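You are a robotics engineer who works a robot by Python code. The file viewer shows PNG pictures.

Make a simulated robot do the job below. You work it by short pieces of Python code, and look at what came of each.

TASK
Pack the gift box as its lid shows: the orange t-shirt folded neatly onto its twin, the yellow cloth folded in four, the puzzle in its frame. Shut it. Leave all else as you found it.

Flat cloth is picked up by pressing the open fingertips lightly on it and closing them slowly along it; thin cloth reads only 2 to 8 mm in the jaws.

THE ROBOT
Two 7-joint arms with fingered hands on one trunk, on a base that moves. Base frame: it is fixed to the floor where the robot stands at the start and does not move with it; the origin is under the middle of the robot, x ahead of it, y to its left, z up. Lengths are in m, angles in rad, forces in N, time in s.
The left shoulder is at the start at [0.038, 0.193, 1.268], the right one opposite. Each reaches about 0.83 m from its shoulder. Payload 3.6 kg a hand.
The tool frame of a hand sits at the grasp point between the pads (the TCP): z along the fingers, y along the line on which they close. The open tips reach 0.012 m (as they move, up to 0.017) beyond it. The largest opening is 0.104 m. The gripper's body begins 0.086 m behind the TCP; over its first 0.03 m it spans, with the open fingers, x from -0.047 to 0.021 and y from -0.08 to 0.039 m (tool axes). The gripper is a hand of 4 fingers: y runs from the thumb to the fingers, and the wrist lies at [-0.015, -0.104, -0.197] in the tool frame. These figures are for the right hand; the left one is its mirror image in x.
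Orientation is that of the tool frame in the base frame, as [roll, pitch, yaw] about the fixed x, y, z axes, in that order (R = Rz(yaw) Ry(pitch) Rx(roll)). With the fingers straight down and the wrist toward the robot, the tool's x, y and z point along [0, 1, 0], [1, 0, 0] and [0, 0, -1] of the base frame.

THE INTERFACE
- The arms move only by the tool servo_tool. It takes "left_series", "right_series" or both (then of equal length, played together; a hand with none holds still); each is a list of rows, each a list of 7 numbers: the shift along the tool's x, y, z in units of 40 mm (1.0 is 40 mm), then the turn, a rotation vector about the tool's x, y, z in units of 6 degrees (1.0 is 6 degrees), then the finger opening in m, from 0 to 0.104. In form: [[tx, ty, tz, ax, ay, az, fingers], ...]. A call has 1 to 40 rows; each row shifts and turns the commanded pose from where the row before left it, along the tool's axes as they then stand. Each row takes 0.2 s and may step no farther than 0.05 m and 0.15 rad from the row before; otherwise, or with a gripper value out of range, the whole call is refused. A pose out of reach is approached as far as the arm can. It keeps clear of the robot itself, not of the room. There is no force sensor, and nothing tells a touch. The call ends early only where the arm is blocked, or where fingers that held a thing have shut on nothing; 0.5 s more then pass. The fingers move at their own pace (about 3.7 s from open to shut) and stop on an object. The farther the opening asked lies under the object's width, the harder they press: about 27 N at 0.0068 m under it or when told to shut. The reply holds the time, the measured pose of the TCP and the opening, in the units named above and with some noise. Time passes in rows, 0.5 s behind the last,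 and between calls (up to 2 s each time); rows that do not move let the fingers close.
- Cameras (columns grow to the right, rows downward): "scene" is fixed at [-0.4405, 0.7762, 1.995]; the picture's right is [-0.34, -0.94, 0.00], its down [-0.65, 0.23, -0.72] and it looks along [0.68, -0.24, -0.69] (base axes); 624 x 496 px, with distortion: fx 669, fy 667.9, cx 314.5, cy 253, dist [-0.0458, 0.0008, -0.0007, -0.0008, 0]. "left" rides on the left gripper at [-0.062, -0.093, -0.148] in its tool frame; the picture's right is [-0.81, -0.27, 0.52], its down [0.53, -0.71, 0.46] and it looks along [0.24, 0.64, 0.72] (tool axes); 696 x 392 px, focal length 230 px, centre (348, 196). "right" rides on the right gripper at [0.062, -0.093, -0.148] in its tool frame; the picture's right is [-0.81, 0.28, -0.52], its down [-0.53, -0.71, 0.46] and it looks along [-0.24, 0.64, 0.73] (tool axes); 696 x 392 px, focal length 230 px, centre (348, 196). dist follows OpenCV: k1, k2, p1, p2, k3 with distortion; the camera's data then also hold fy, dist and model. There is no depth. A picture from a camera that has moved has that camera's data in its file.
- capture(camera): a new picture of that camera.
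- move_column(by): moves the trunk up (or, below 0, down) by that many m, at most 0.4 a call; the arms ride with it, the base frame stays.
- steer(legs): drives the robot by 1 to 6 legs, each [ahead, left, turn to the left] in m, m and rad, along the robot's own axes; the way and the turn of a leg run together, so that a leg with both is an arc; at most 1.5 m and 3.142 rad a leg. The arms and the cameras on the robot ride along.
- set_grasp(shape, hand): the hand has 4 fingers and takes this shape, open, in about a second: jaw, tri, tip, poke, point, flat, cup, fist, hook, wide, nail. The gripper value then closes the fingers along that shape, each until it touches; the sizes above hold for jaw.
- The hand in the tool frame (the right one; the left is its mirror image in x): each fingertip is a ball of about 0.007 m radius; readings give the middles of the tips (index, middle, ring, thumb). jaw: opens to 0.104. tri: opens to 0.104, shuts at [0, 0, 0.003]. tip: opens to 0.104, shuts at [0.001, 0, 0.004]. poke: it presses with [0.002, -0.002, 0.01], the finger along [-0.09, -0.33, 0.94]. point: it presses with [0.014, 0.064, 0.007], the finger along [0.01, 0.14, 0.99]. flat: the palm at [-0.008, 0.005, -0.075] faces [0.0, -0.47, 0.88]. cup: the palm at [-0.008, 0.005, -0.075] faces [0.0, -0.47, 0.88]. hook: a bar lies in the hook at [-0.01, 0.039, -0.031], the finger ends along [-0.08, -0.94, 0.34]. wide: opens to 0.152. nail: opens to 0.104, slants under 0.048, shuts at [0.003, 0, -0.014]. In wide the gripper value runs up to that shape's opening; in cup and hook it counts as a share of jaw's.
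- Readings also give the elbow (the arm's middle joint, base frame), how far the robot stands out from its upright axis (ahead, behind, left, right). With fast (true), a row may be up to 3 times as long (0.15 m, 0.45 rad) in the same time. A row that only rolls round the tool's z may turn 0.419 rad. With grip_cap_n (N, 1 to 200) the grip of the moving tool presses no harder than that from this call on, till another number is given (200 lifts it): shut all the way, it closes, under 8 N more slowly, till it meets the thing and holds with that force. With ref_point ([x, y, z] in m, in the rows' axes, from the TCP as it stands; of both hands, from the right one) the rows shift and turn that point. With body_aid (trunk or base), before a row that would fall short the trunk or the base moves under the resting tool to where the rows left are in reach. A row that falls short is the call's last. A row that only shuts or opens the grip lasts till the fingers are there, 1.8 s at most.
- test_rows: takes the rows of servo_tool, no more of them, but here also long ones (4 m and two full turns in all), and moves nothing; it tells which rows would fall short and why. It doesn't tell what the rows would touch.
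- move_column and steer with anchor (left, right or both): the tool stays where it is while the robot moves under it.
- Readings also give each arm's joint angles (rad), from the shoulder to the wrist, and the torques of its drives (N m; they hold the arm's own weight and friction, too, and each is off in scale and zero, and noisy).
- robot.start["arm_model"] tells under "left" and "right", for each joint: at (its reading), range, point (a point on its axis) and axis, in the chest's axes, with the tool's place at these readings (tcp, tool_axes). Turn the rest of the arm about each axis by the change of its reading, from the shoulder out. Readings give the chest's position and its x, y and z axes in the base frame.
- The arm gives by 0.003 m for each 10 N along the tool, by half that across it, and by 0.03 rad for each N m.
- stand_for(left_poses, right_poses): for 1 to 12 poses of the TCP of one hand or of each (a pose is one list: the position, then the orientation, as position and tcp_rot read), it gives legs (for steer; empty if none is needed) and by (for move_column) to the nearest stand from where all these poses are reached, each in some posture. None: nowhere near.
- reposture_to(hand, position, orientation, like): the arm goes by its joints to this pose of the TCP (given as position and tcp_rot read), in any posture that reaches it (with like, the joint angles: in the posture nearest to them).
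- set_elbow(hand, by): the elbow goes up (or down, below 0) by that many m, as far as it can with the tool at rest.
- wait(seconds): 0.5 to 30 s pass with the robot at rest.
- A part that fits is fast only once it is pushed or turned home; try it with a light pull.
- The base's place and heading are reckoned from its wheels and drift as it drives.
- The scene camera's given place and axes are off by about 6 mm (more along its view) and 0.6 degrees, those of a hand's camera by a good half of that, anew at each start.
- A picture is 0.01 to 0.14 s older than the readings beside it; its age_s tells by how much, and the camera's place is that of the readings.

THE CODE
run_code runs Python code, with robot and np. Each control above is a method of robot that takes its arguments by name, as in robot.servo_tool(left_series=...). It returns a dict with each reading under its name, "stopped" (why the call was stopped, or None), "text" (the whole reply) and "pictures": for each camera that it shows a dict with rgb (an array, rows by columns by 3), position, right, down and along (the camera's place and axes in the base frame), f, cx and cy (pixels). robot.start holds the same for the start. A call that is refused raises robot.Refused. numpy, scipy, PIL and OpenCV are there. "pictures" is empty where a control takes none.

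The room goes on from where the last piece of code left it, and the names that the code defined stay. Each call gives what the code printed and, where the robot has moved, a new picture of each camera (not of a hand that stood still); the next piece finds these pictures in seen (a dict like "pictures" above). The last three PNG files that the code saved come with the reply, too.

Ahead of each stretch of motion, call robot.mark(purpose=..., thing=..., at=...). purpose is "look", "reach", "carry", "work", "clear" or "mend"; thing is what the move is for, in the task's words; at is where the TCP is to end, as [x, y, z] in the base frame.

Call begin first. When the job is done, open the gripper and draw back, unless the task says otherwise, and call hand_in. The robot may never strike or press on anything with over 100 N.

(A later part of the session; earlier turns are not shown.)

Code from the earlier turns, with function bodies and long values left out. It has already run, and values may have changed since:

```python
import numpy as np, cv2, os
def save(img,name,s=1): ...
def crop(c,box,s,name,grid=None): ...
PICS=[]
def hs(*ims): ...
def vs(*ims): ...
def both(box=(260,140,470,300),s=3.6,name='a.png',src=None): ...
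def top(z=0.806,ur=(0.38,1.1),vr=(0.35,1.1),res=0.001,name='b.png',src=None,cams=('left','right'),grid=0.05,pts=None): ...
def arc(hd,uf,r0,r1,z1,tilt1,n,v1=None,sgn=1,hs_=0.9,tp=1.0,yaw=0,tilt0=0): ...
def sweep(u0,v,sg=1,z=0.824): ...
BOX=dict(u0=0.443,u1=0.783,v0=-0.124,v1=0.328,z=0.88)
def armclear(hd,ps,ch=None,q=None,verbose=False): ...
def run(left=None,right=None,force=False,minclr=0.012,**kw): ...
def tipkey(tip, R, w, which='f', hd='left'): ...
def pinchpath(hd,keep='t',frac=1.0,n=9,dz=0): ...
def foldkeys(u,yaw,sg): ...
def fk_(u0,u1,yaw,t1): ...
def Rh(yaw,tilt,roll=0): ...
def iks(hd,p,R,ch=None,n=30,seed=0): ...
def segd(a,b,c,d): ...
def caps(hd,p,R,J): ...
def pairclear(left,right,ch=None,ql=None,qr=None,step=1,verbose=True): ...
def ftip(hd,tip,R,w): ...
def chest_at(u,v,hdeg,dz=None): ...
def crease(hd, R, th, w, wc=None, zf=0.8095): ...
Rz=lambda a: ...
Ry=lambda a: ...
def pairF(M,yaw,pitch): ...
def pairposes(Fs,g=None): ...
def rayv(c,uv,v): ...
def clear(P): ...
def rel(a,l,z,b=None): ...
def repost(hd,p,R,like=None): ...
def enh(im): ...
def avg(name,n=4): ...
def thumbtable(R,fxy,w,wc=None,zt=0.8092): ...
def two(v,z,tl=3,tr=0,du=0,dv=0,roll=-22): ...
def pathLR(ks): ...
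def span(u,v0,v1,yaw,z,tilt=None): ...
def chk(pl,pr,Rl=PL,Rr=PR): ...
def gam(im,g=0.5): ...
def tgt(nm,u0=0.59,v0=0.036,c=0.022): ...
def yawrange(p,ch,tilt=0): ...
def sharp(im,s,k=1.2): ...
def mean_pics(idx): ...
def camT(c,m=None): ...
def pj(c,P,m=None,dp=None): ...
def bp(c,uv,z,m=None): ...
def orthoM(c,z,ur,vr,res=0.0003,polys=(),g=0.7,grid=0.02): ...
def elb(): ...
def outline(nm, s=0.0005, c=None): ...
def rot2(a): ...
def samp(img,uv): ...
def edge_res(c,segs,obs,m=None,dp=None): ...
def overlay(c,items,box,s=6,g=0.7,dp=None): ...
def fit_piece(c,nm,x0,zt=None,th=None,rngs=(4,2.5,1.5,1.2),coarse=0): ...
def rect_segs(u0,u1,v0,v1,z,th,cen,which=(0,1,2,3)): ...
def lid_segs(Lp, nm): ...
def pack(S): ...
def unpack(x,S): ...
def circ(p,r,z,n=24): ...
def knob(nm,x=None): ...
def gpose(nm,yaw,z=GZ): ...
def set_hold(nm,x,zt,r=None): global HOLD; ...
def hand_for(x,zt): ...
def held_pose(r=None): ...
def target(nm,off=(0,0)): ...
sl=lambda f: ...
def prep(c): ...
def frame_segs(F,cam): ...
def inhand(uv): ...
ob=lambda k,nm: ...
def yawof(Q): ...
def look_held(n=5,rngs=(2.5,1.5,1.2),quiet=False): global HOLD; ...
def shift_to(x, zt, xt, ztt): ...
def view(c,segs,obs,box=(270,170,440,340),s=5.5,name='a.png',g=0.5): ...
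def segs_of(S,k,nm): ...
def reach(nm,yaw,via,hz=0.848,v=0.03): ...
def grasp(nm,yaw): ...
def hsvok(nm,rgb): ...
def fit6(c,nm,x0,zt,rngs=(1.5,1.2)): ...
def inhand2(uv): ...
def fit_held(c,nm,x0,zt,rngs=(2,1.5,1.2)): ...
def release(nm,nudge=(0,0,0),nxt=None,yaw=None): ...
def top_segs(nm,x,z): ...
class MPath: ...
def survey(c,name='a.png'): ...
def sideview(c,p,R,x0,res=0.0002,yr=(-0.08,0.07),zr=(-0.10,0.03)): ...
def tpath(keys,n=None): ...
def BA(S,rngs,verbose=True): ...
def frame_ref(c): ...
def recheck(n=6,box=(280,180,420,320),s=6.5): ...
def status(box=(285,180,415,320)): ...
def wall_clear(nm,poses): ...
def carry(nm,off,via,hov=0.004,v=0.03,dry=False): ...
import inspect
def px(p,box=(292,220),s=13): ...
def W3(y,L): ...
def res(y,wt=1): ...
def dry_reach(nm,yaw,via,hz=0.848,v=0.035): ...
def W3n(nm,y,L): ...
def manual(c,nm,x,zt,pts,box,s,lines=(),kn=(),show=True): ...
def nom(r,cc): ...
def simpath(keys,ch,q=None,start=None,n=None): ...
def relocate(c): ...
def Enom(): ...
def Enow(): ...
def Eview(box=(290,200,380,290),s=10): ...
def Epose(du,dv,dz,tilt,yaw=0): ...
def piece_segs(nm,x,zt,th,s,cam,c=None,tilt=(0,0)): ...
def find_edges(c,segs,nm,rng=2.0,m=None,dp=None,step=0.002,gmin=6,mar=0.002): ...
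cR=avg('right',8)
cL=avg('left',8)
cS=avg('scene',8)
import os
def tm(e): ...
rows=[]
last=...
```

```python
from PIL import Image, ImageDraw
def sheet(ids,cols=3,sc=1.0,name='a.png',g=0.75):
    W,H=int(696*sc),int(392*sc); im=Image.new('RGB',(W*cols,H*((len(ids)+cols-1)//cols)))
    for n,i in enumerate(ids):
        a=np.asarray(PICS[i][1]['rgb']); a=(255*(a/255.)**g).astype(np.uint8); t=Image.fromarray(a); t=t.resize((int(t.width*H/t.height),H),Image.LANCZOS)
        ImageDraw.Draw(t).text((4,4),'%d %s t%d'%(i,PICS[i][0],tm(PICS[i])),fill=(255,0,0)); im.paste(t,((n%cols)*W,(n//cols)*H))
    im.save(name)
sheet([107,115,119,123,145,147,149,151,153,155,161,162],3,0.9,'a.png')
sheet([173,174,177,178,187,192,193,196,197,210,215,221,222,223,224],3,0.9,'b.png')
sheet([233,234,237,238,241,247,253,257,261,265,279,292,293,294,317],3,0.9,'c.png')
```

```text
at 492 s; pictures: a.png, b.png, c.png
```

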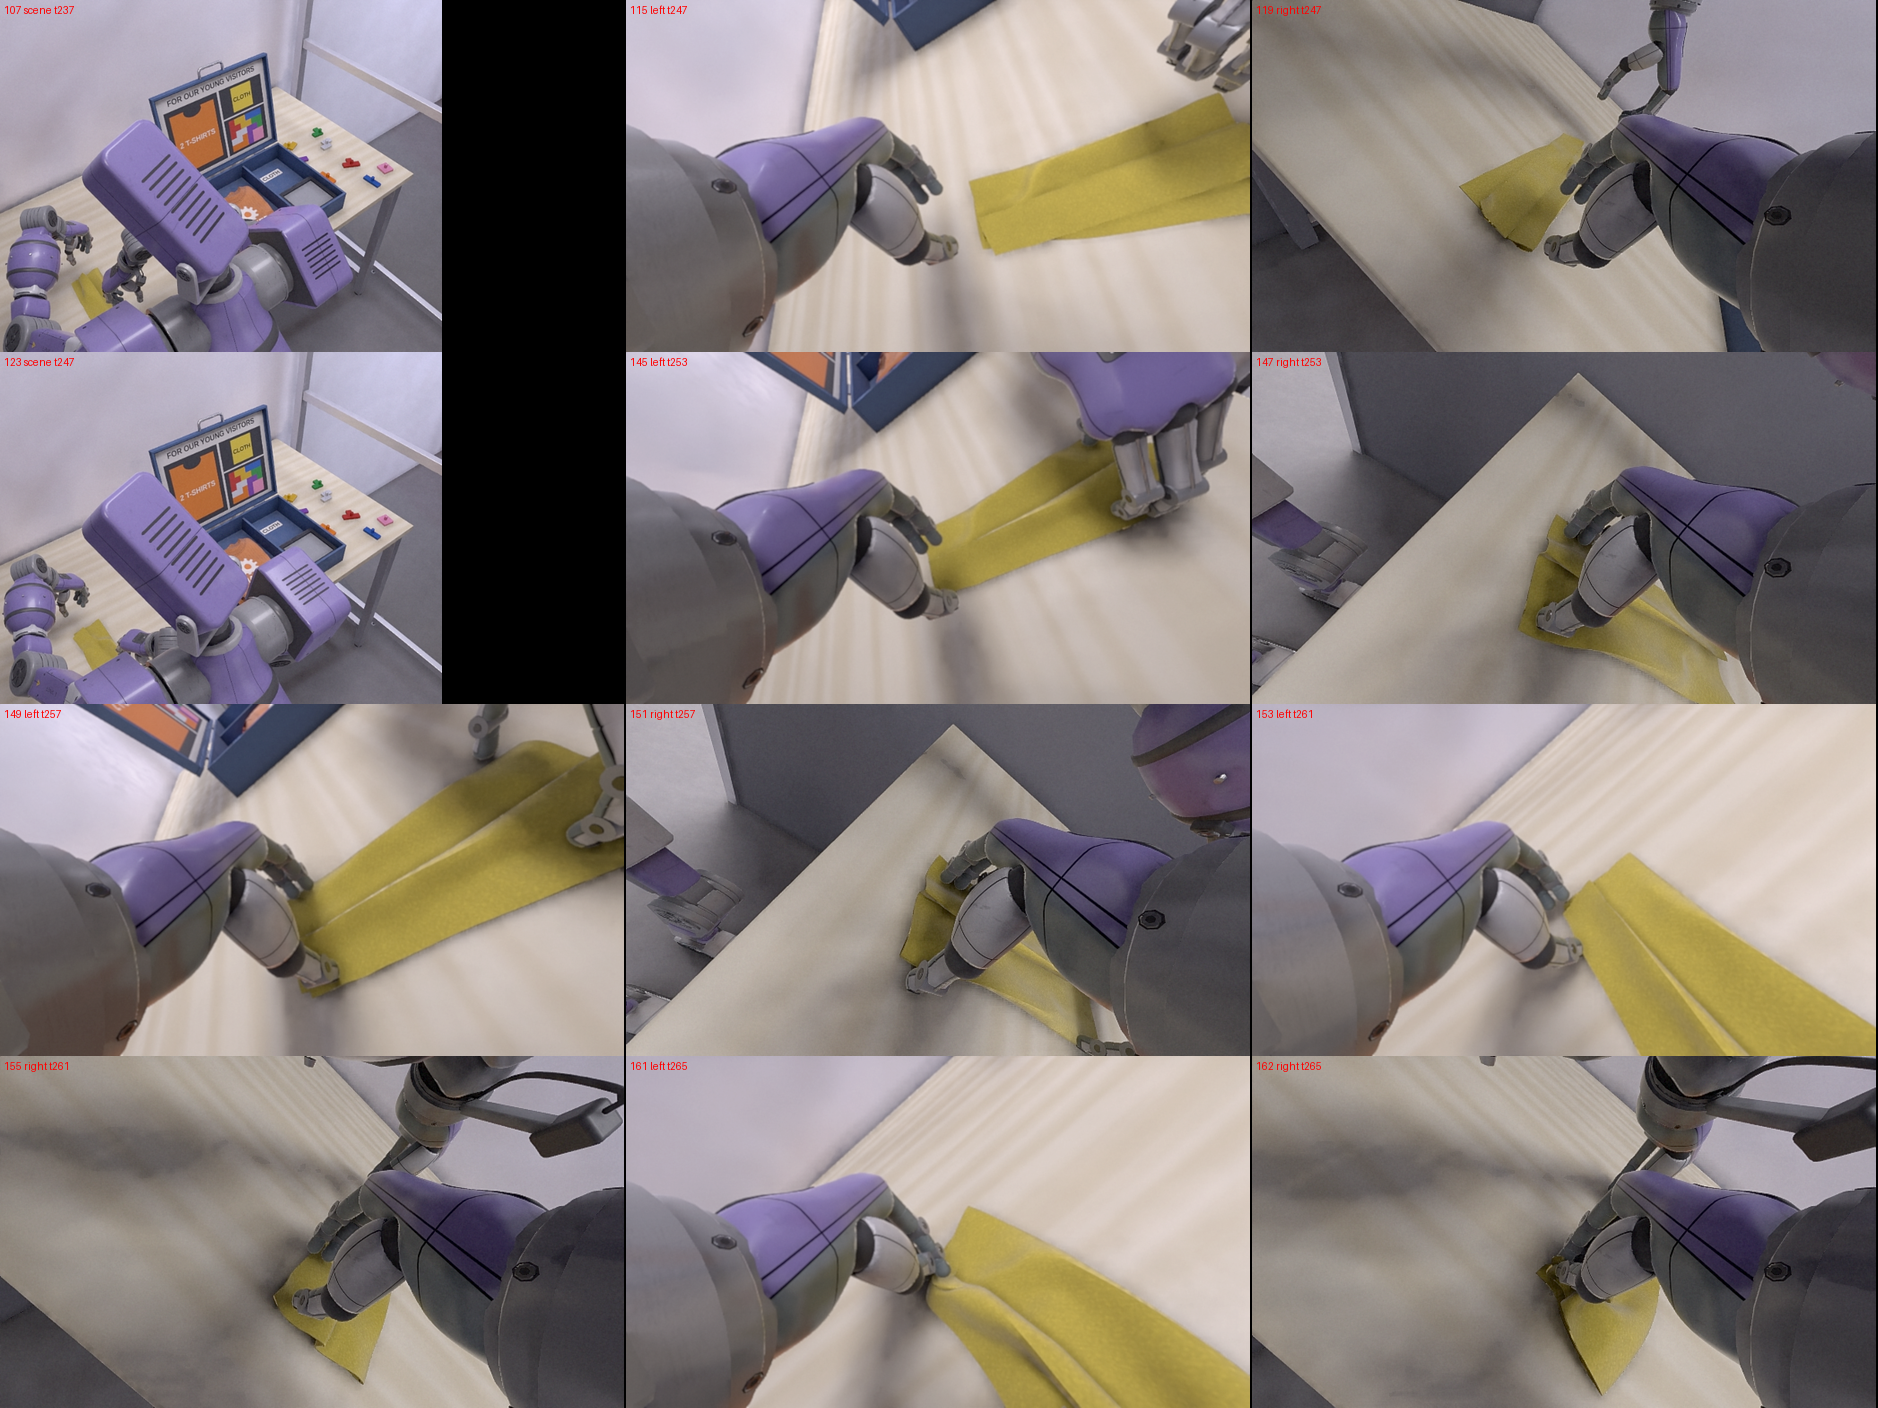

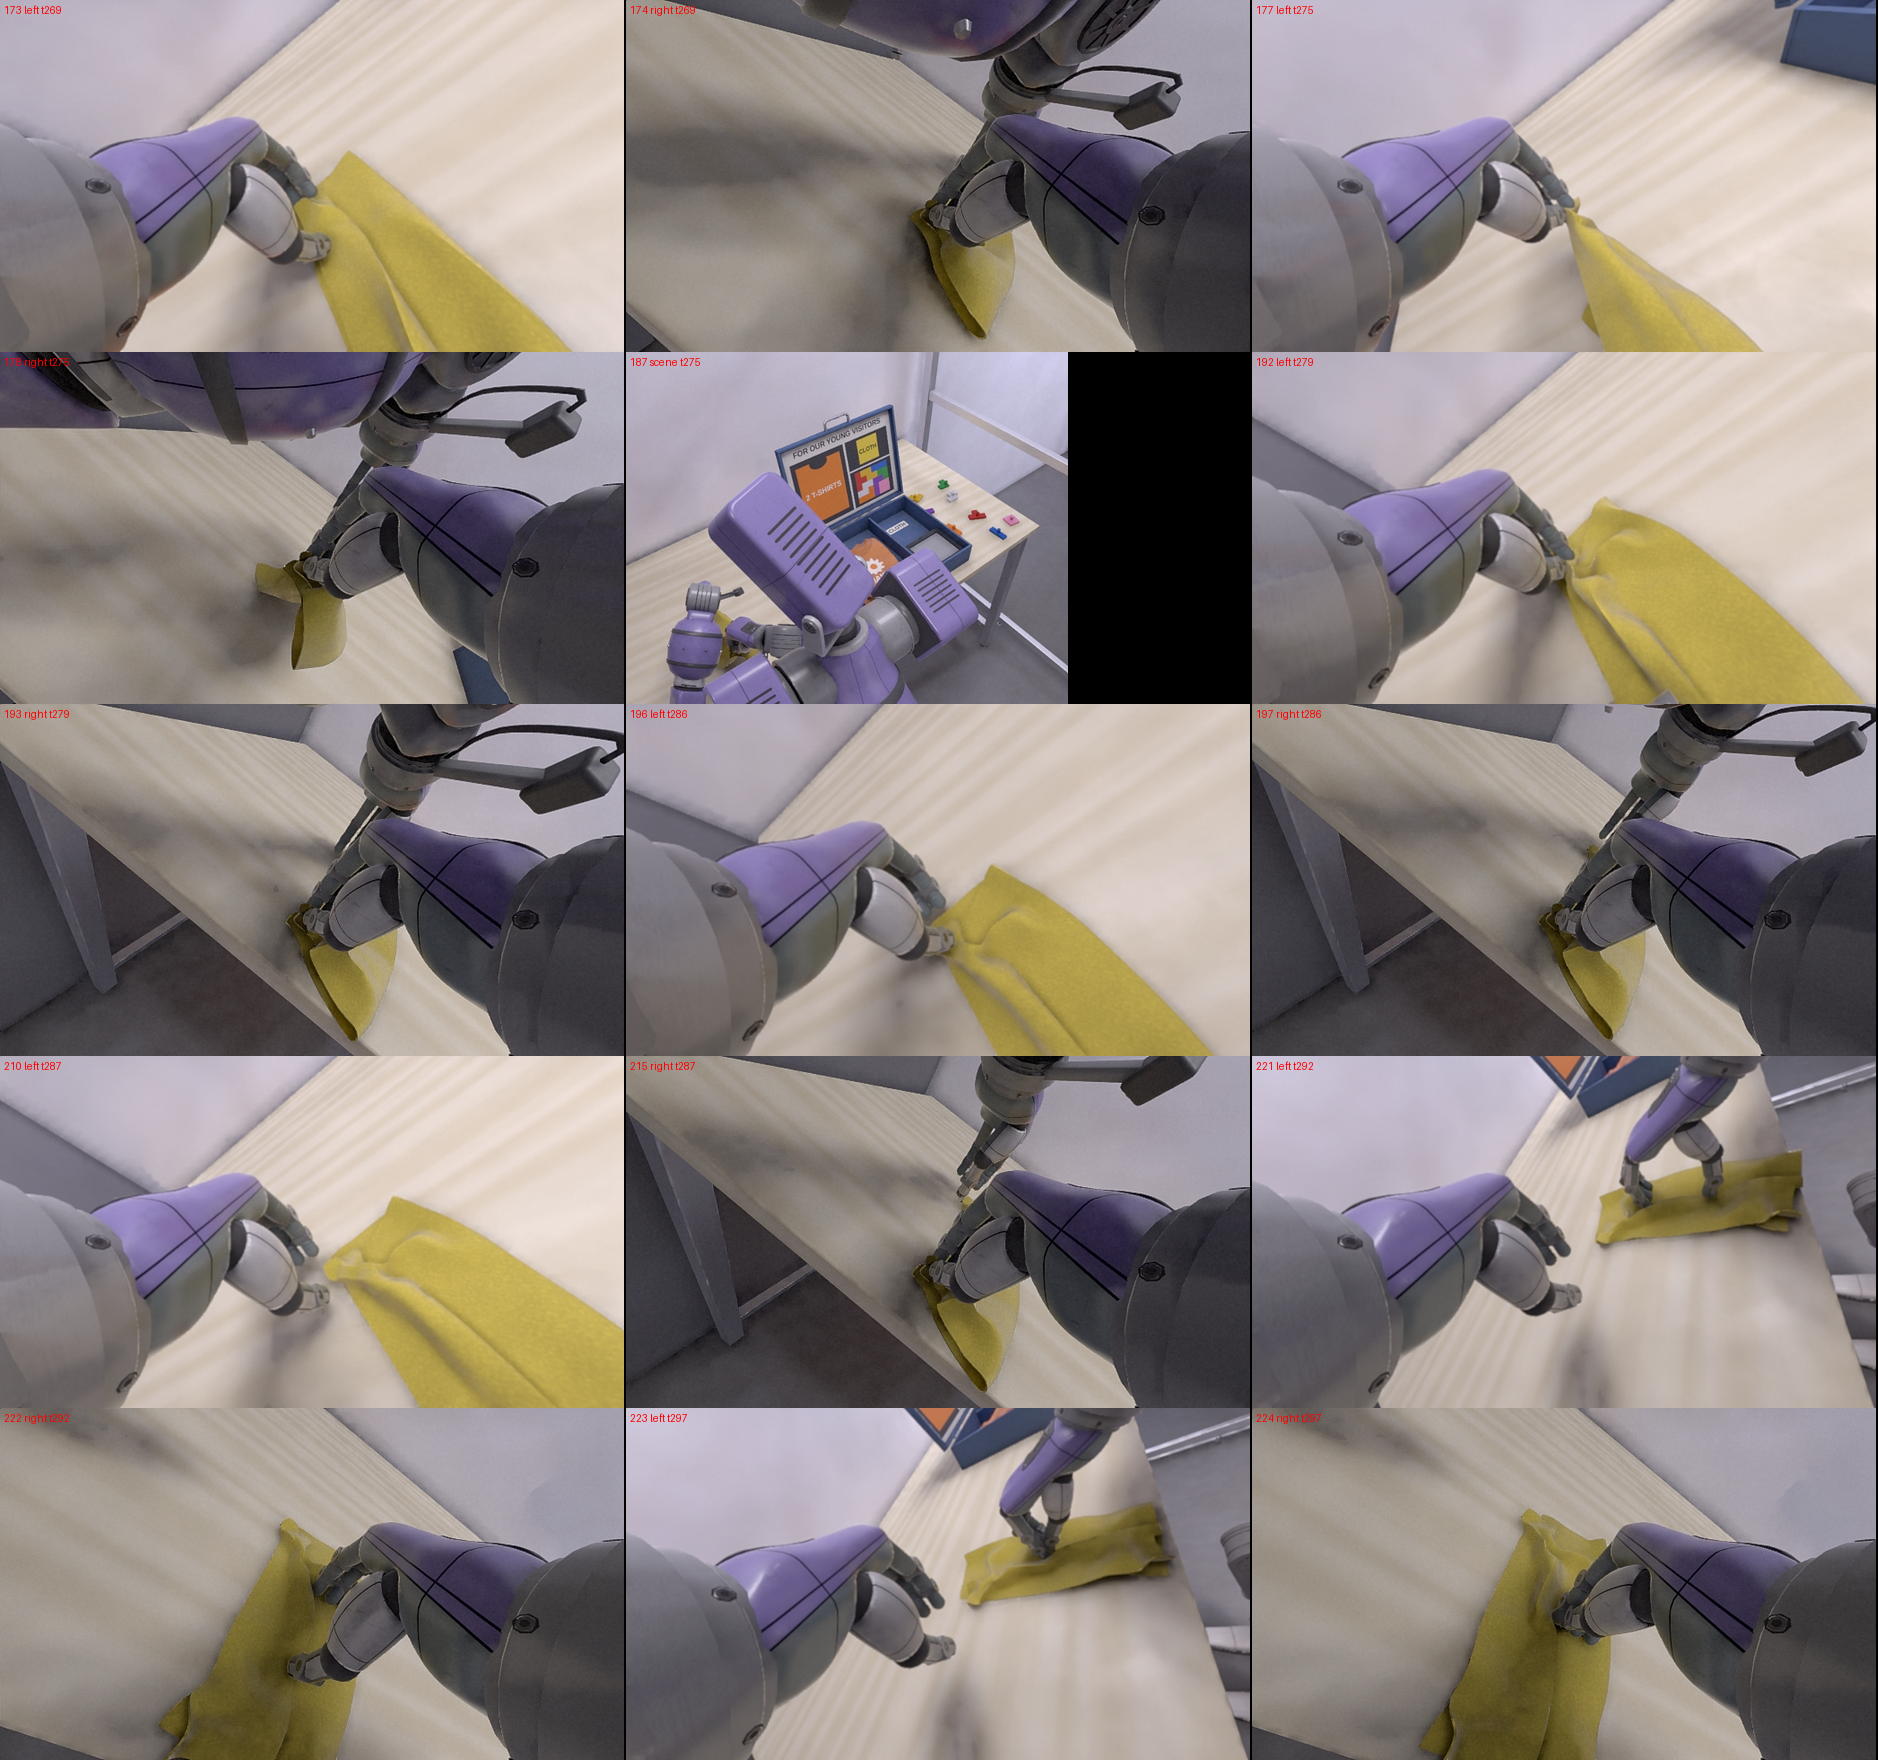

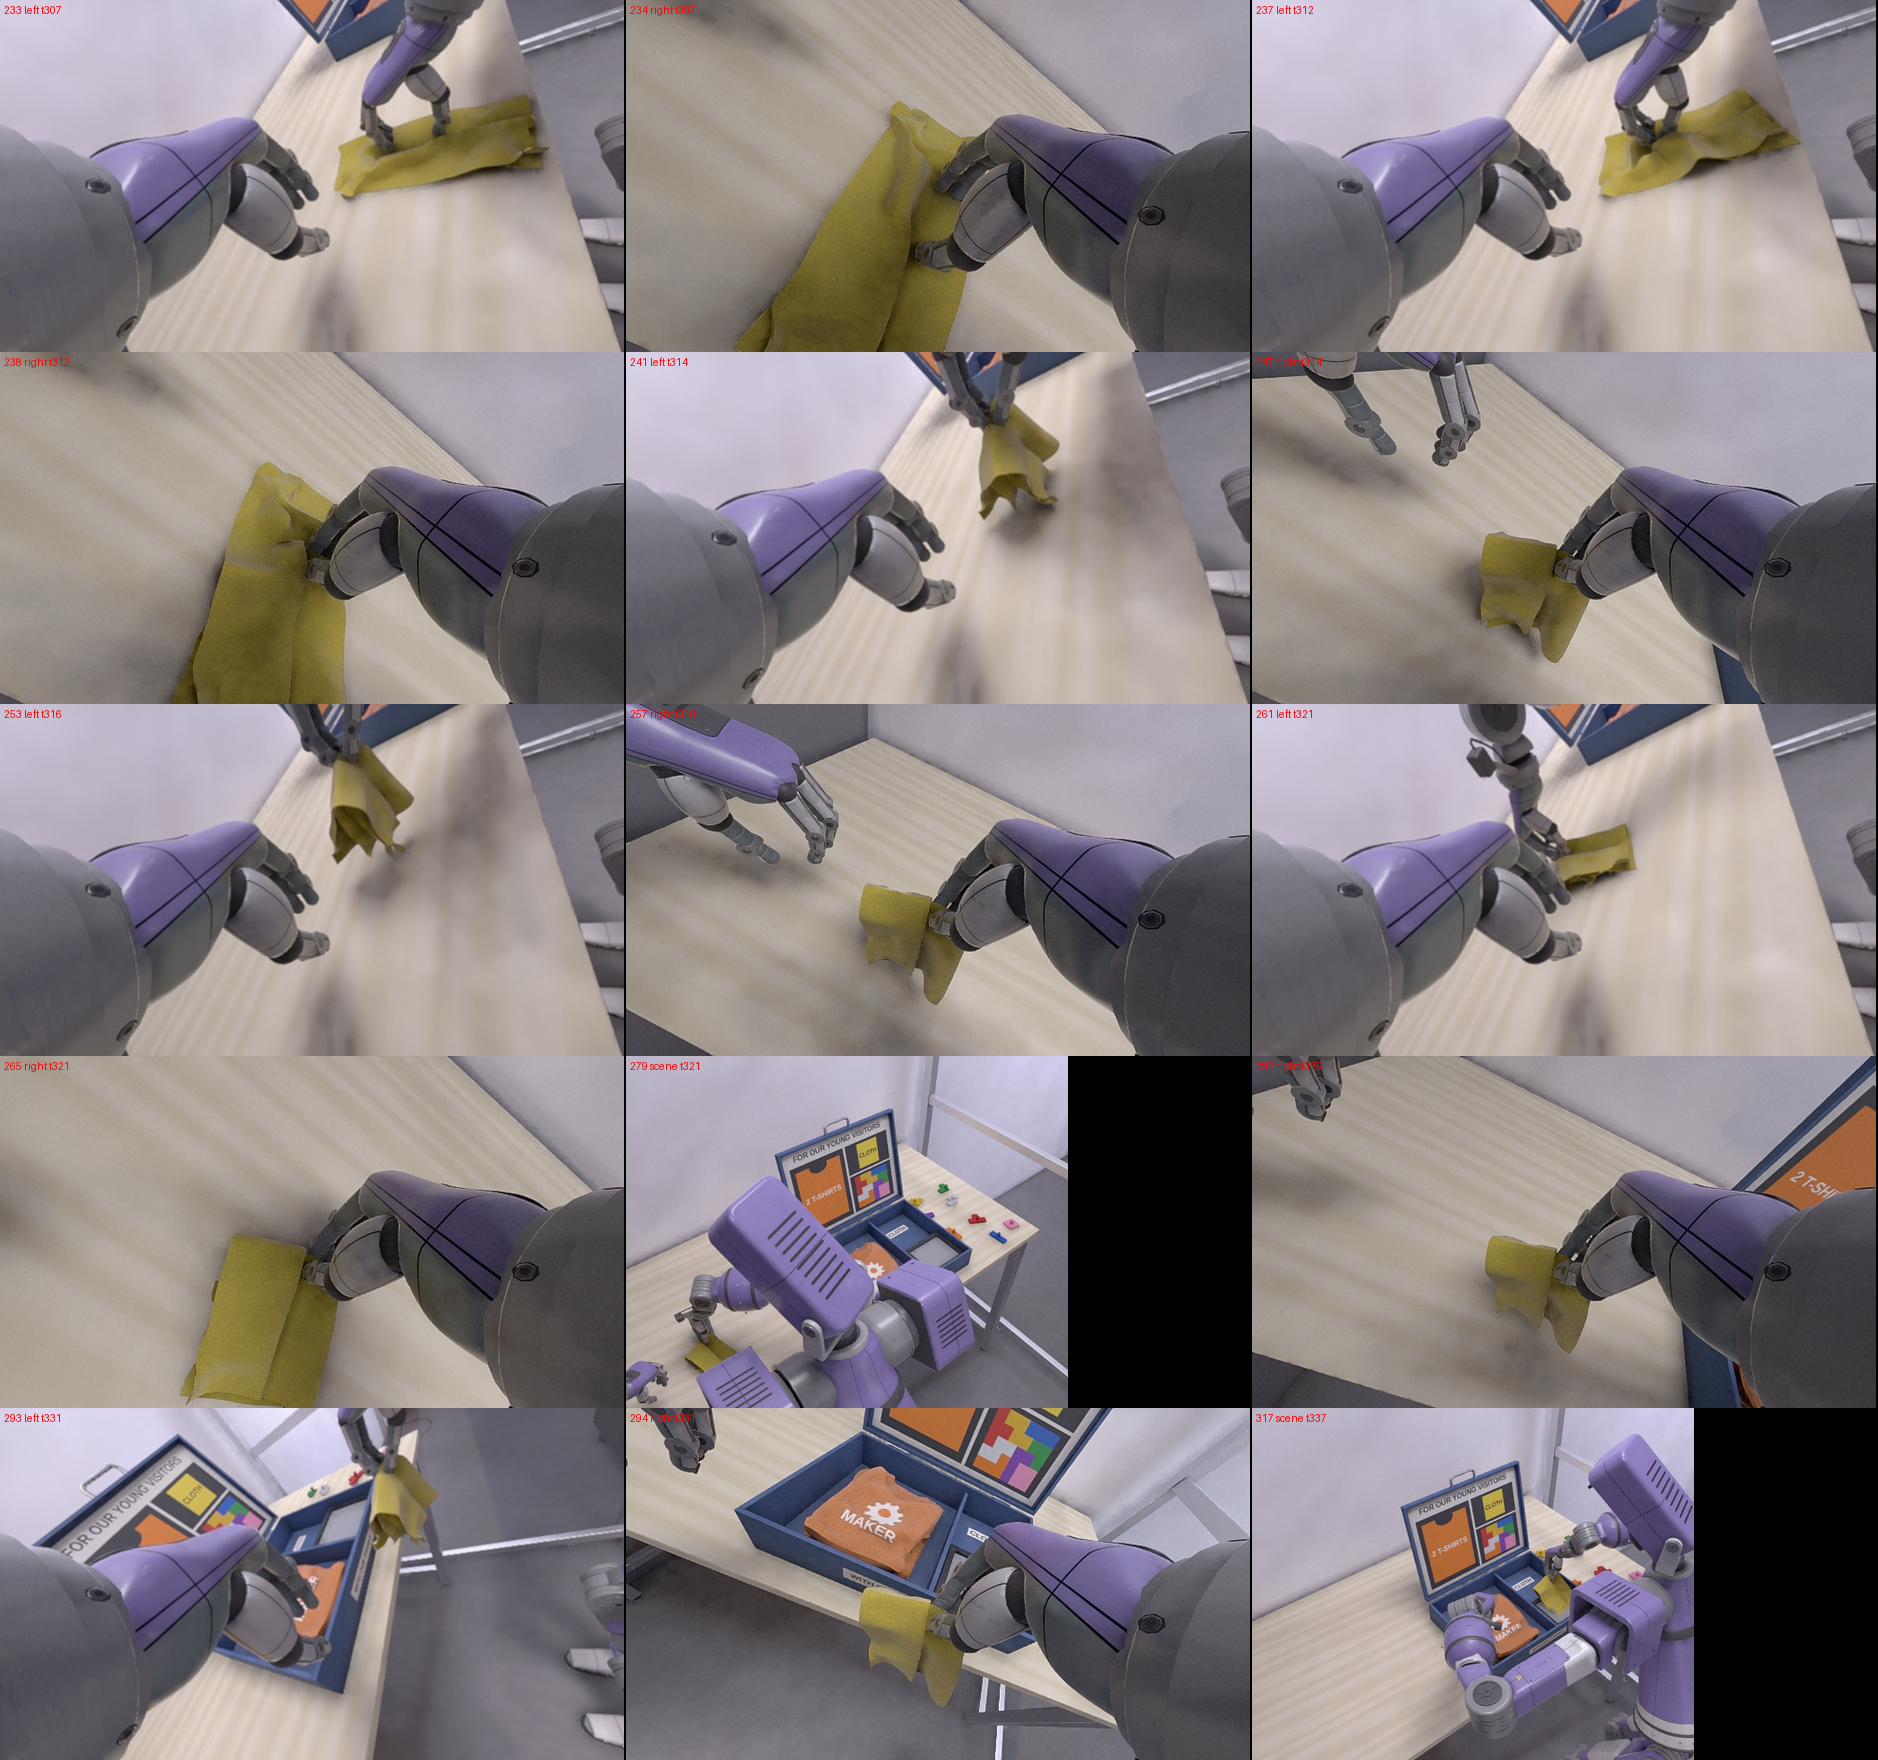

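```python
sheet([73,74,75,88,89,91,92,93,95,96,99,103],3,0.9,'a.png')
def mean_of(ids):
    d=dict(PICS[ids[0]][1]); d['rgb']=np.mean([np.asarray(PICS[i][1]['rgb'],float) for i in ids],0).astype(np.uint8); return d
A=mean_of([261,262,263,264]); Bq=mean_of([265,266,267,268])
save(hs(gam(crop(A,(335,120,440,215),9,None),0.7),gam(crop(Bq,(185,190,385,392),4.23,None),0.6)),'b.png')
sheet([323,331,335,339,347,351],2,1.3,'c.png')
```

```text
at 492 s; pictures: a.png, b.png, c.png
```

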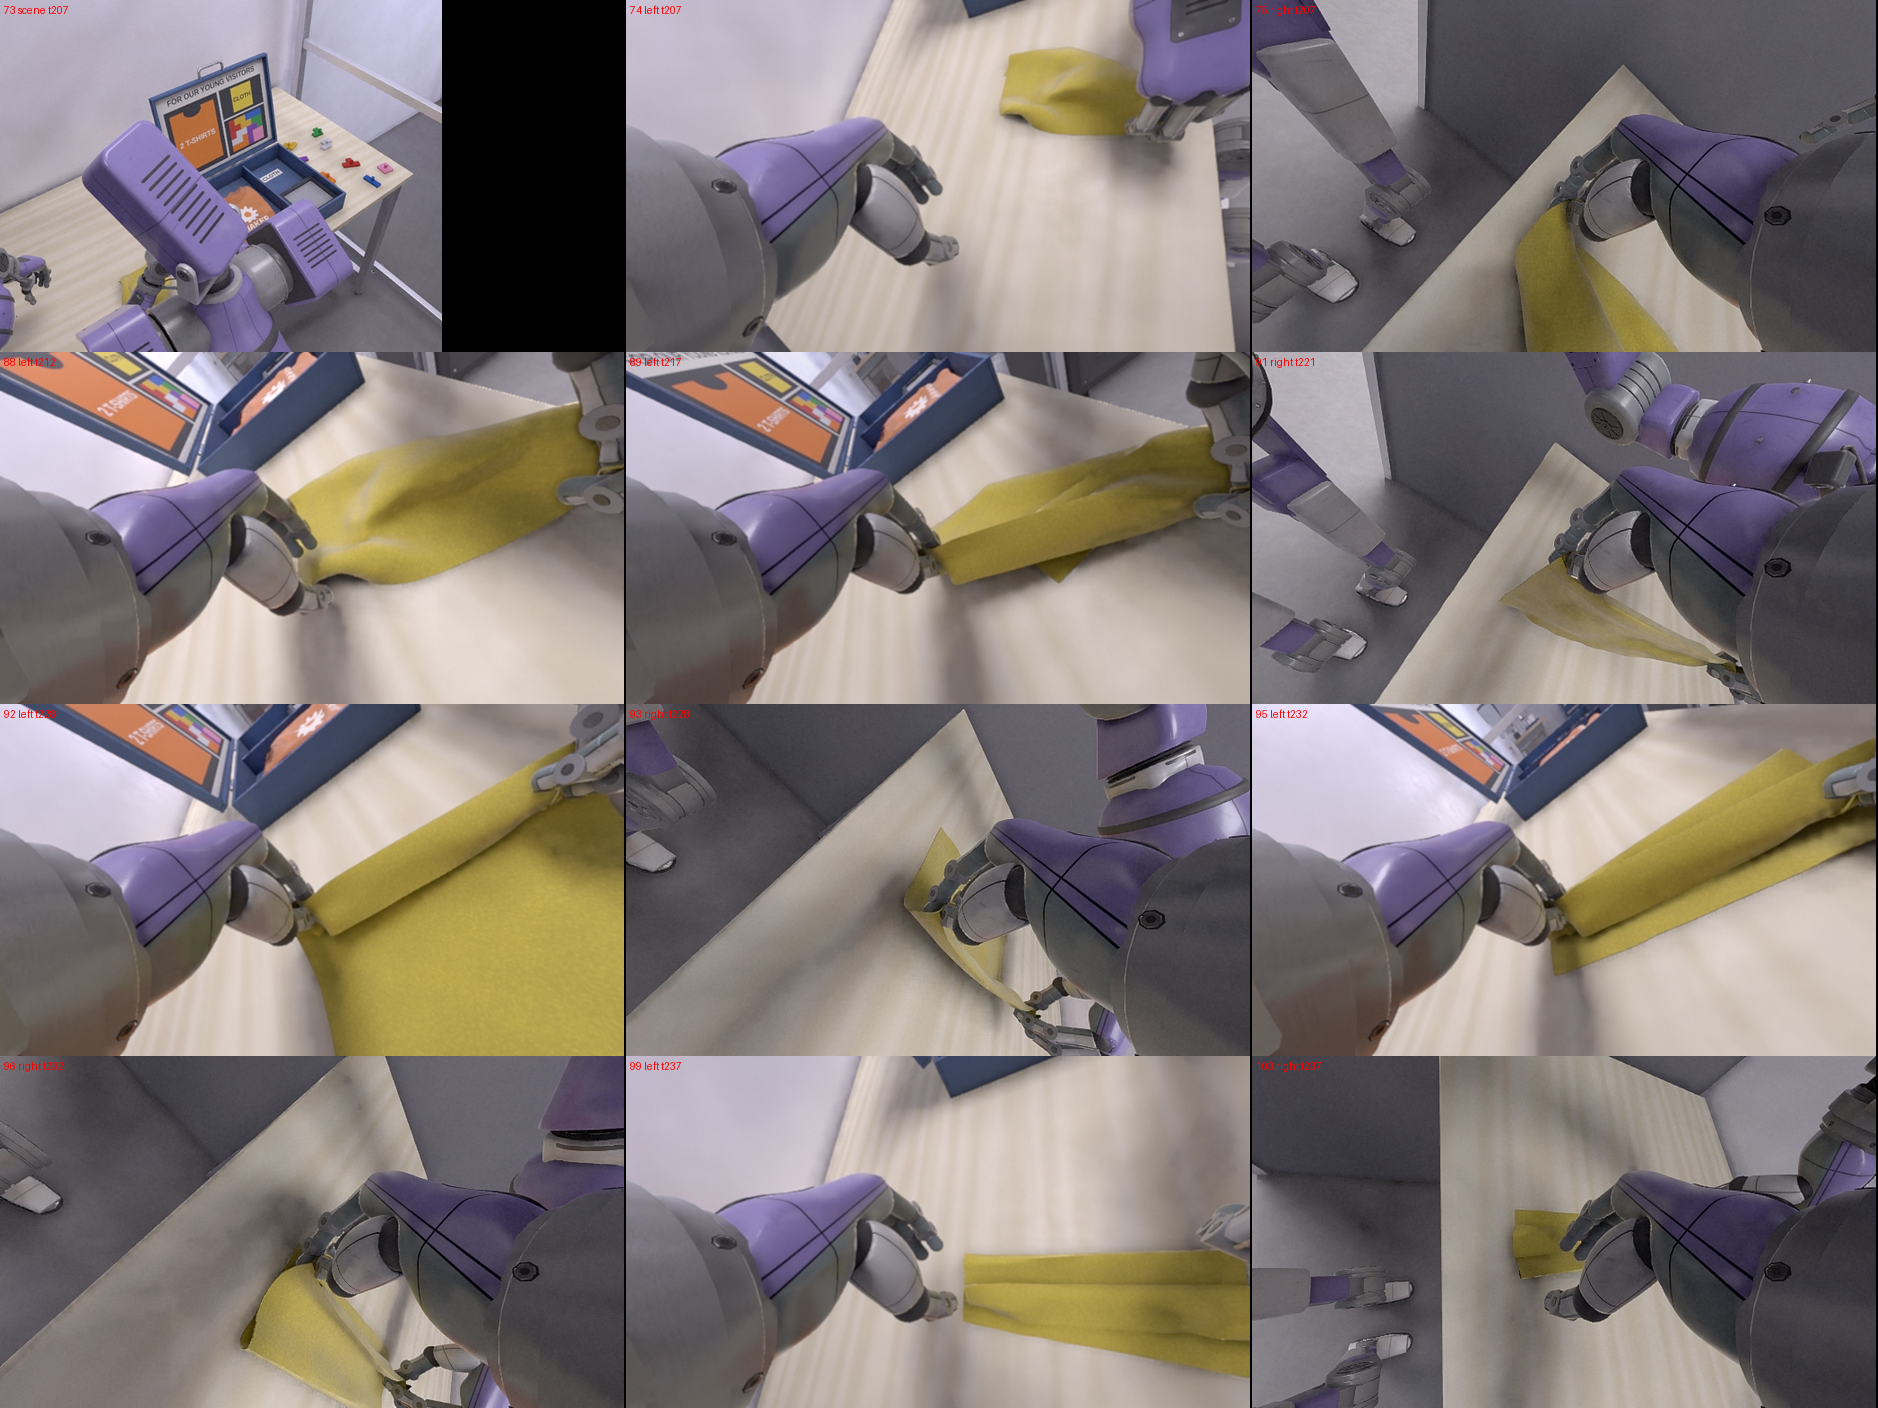

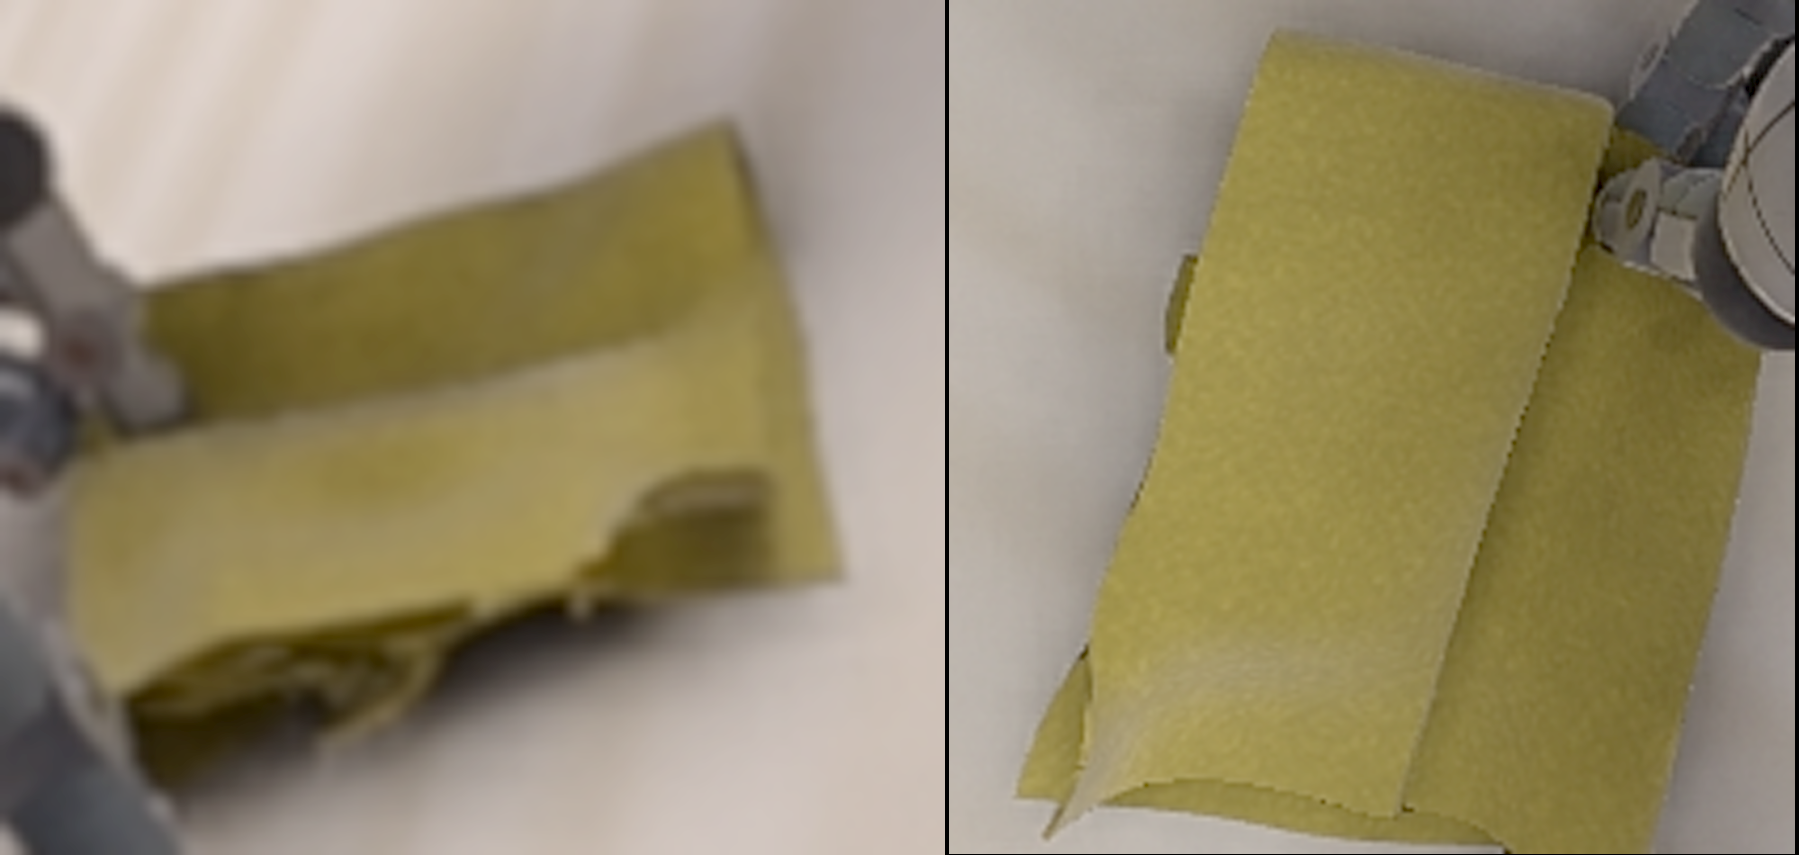

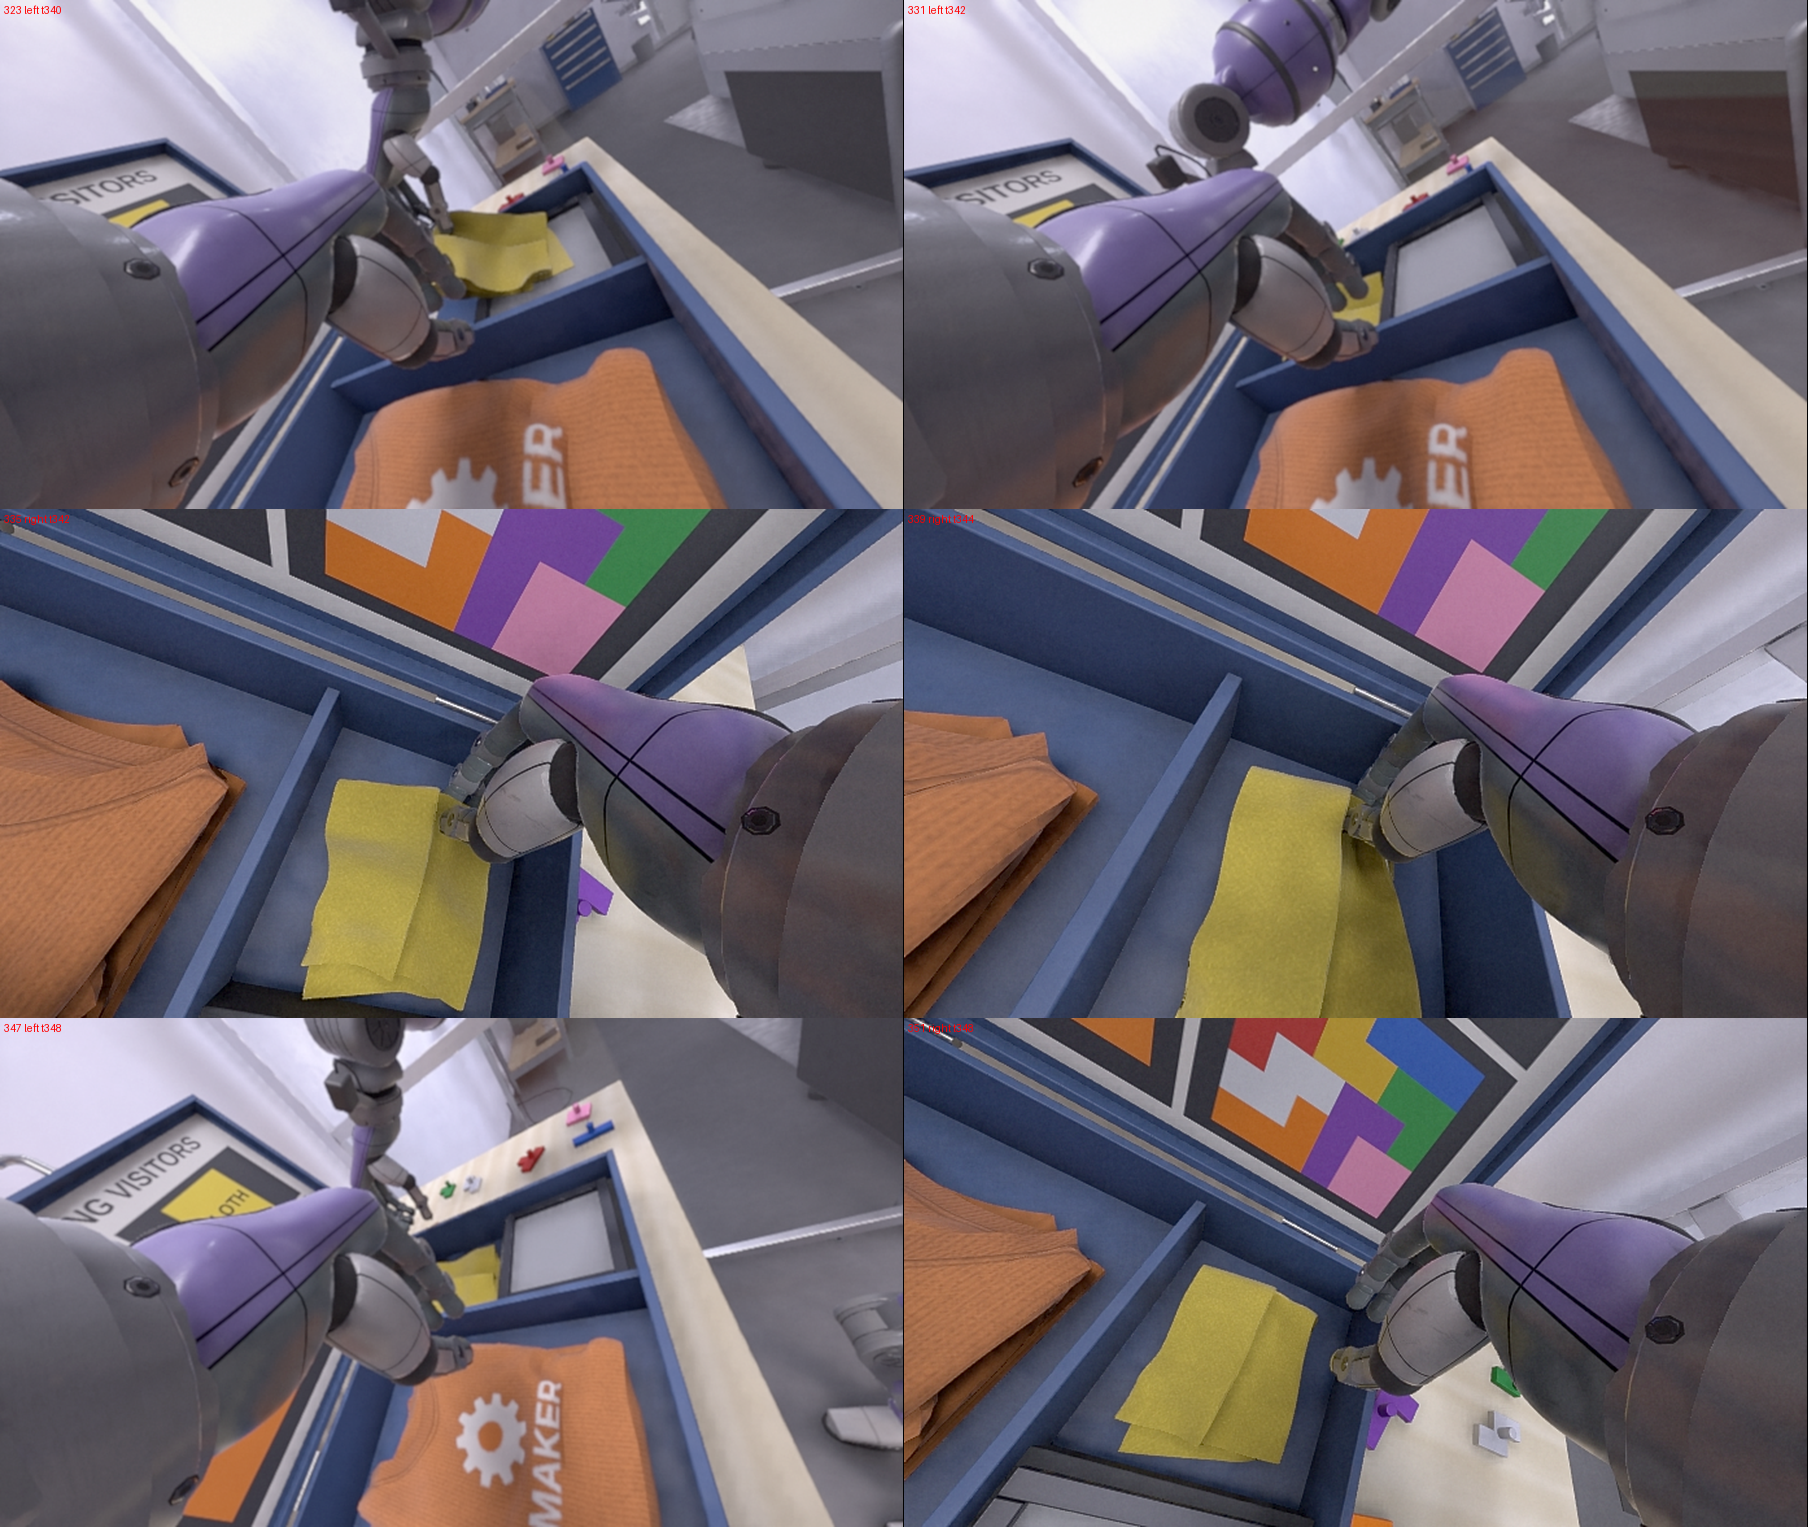

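```python
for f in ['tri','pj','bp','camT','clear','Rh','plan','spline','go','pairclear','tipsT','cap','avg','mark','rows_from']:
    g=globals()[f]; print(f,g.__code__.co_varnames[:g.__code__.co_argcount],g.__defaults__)
print(BOX)
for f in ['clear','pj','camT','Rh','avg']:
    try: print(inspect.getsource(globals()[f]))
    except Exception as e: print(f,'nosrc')
c293=PICS[293][1]
save(hs(gam(crop(c293,(60,20,220,110),6,None),0.8),gam(crop(cL,(0,55,180,160),5.15,None),0.8)),'a.png')
save(gam(crop(cS,(200,65,400,285),5,None),0.7),'b.png')
save(gam(crop(cL,(100,200,500,392),4,None),0.7),'c.png')
```

```text
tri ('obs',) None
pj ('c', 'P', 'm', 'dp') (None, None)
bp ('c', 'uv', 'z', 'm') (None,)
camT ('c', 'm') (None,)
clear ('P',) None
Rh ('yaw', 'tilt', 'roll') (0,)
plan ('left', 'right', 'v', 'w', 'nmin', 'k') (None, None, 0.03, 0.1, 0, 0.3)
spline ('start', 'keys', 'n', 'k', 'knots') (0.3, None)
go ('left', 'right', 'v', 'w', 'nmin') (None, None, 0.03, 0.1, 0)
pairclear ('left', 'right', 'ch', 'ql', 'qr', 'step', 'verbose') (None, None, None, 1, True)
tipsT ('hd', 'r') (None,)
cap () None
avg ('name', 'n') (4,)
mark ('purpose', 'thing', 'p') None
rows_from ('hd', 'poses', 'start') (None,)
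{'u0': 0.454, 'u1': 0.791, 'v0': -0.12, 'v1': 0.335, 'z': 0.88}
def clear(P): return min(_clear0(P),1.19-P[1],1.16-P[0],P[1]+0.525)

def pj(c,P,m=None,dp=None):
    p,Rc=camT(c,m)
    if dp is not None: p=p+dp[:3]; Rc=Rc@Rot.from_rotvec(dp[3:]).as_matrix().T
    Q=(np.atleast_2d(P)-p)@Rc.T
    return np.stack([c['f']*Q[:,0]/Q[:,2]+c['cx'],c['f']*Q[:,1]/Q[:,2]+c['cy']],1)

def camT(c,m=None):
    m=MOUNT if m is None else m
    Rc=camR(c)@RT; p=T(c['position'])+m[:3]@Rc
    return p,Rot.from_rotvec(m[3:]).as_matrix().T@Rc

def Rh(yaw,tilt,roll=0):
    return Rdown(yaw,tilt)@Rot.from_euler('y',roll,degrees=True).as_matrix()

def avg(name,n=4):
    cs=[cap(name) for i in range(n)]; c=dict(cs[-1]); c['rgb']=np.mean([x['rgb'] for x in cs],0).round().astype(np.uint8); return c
at 492 s; pictures: a.png, b.png, c.png
```

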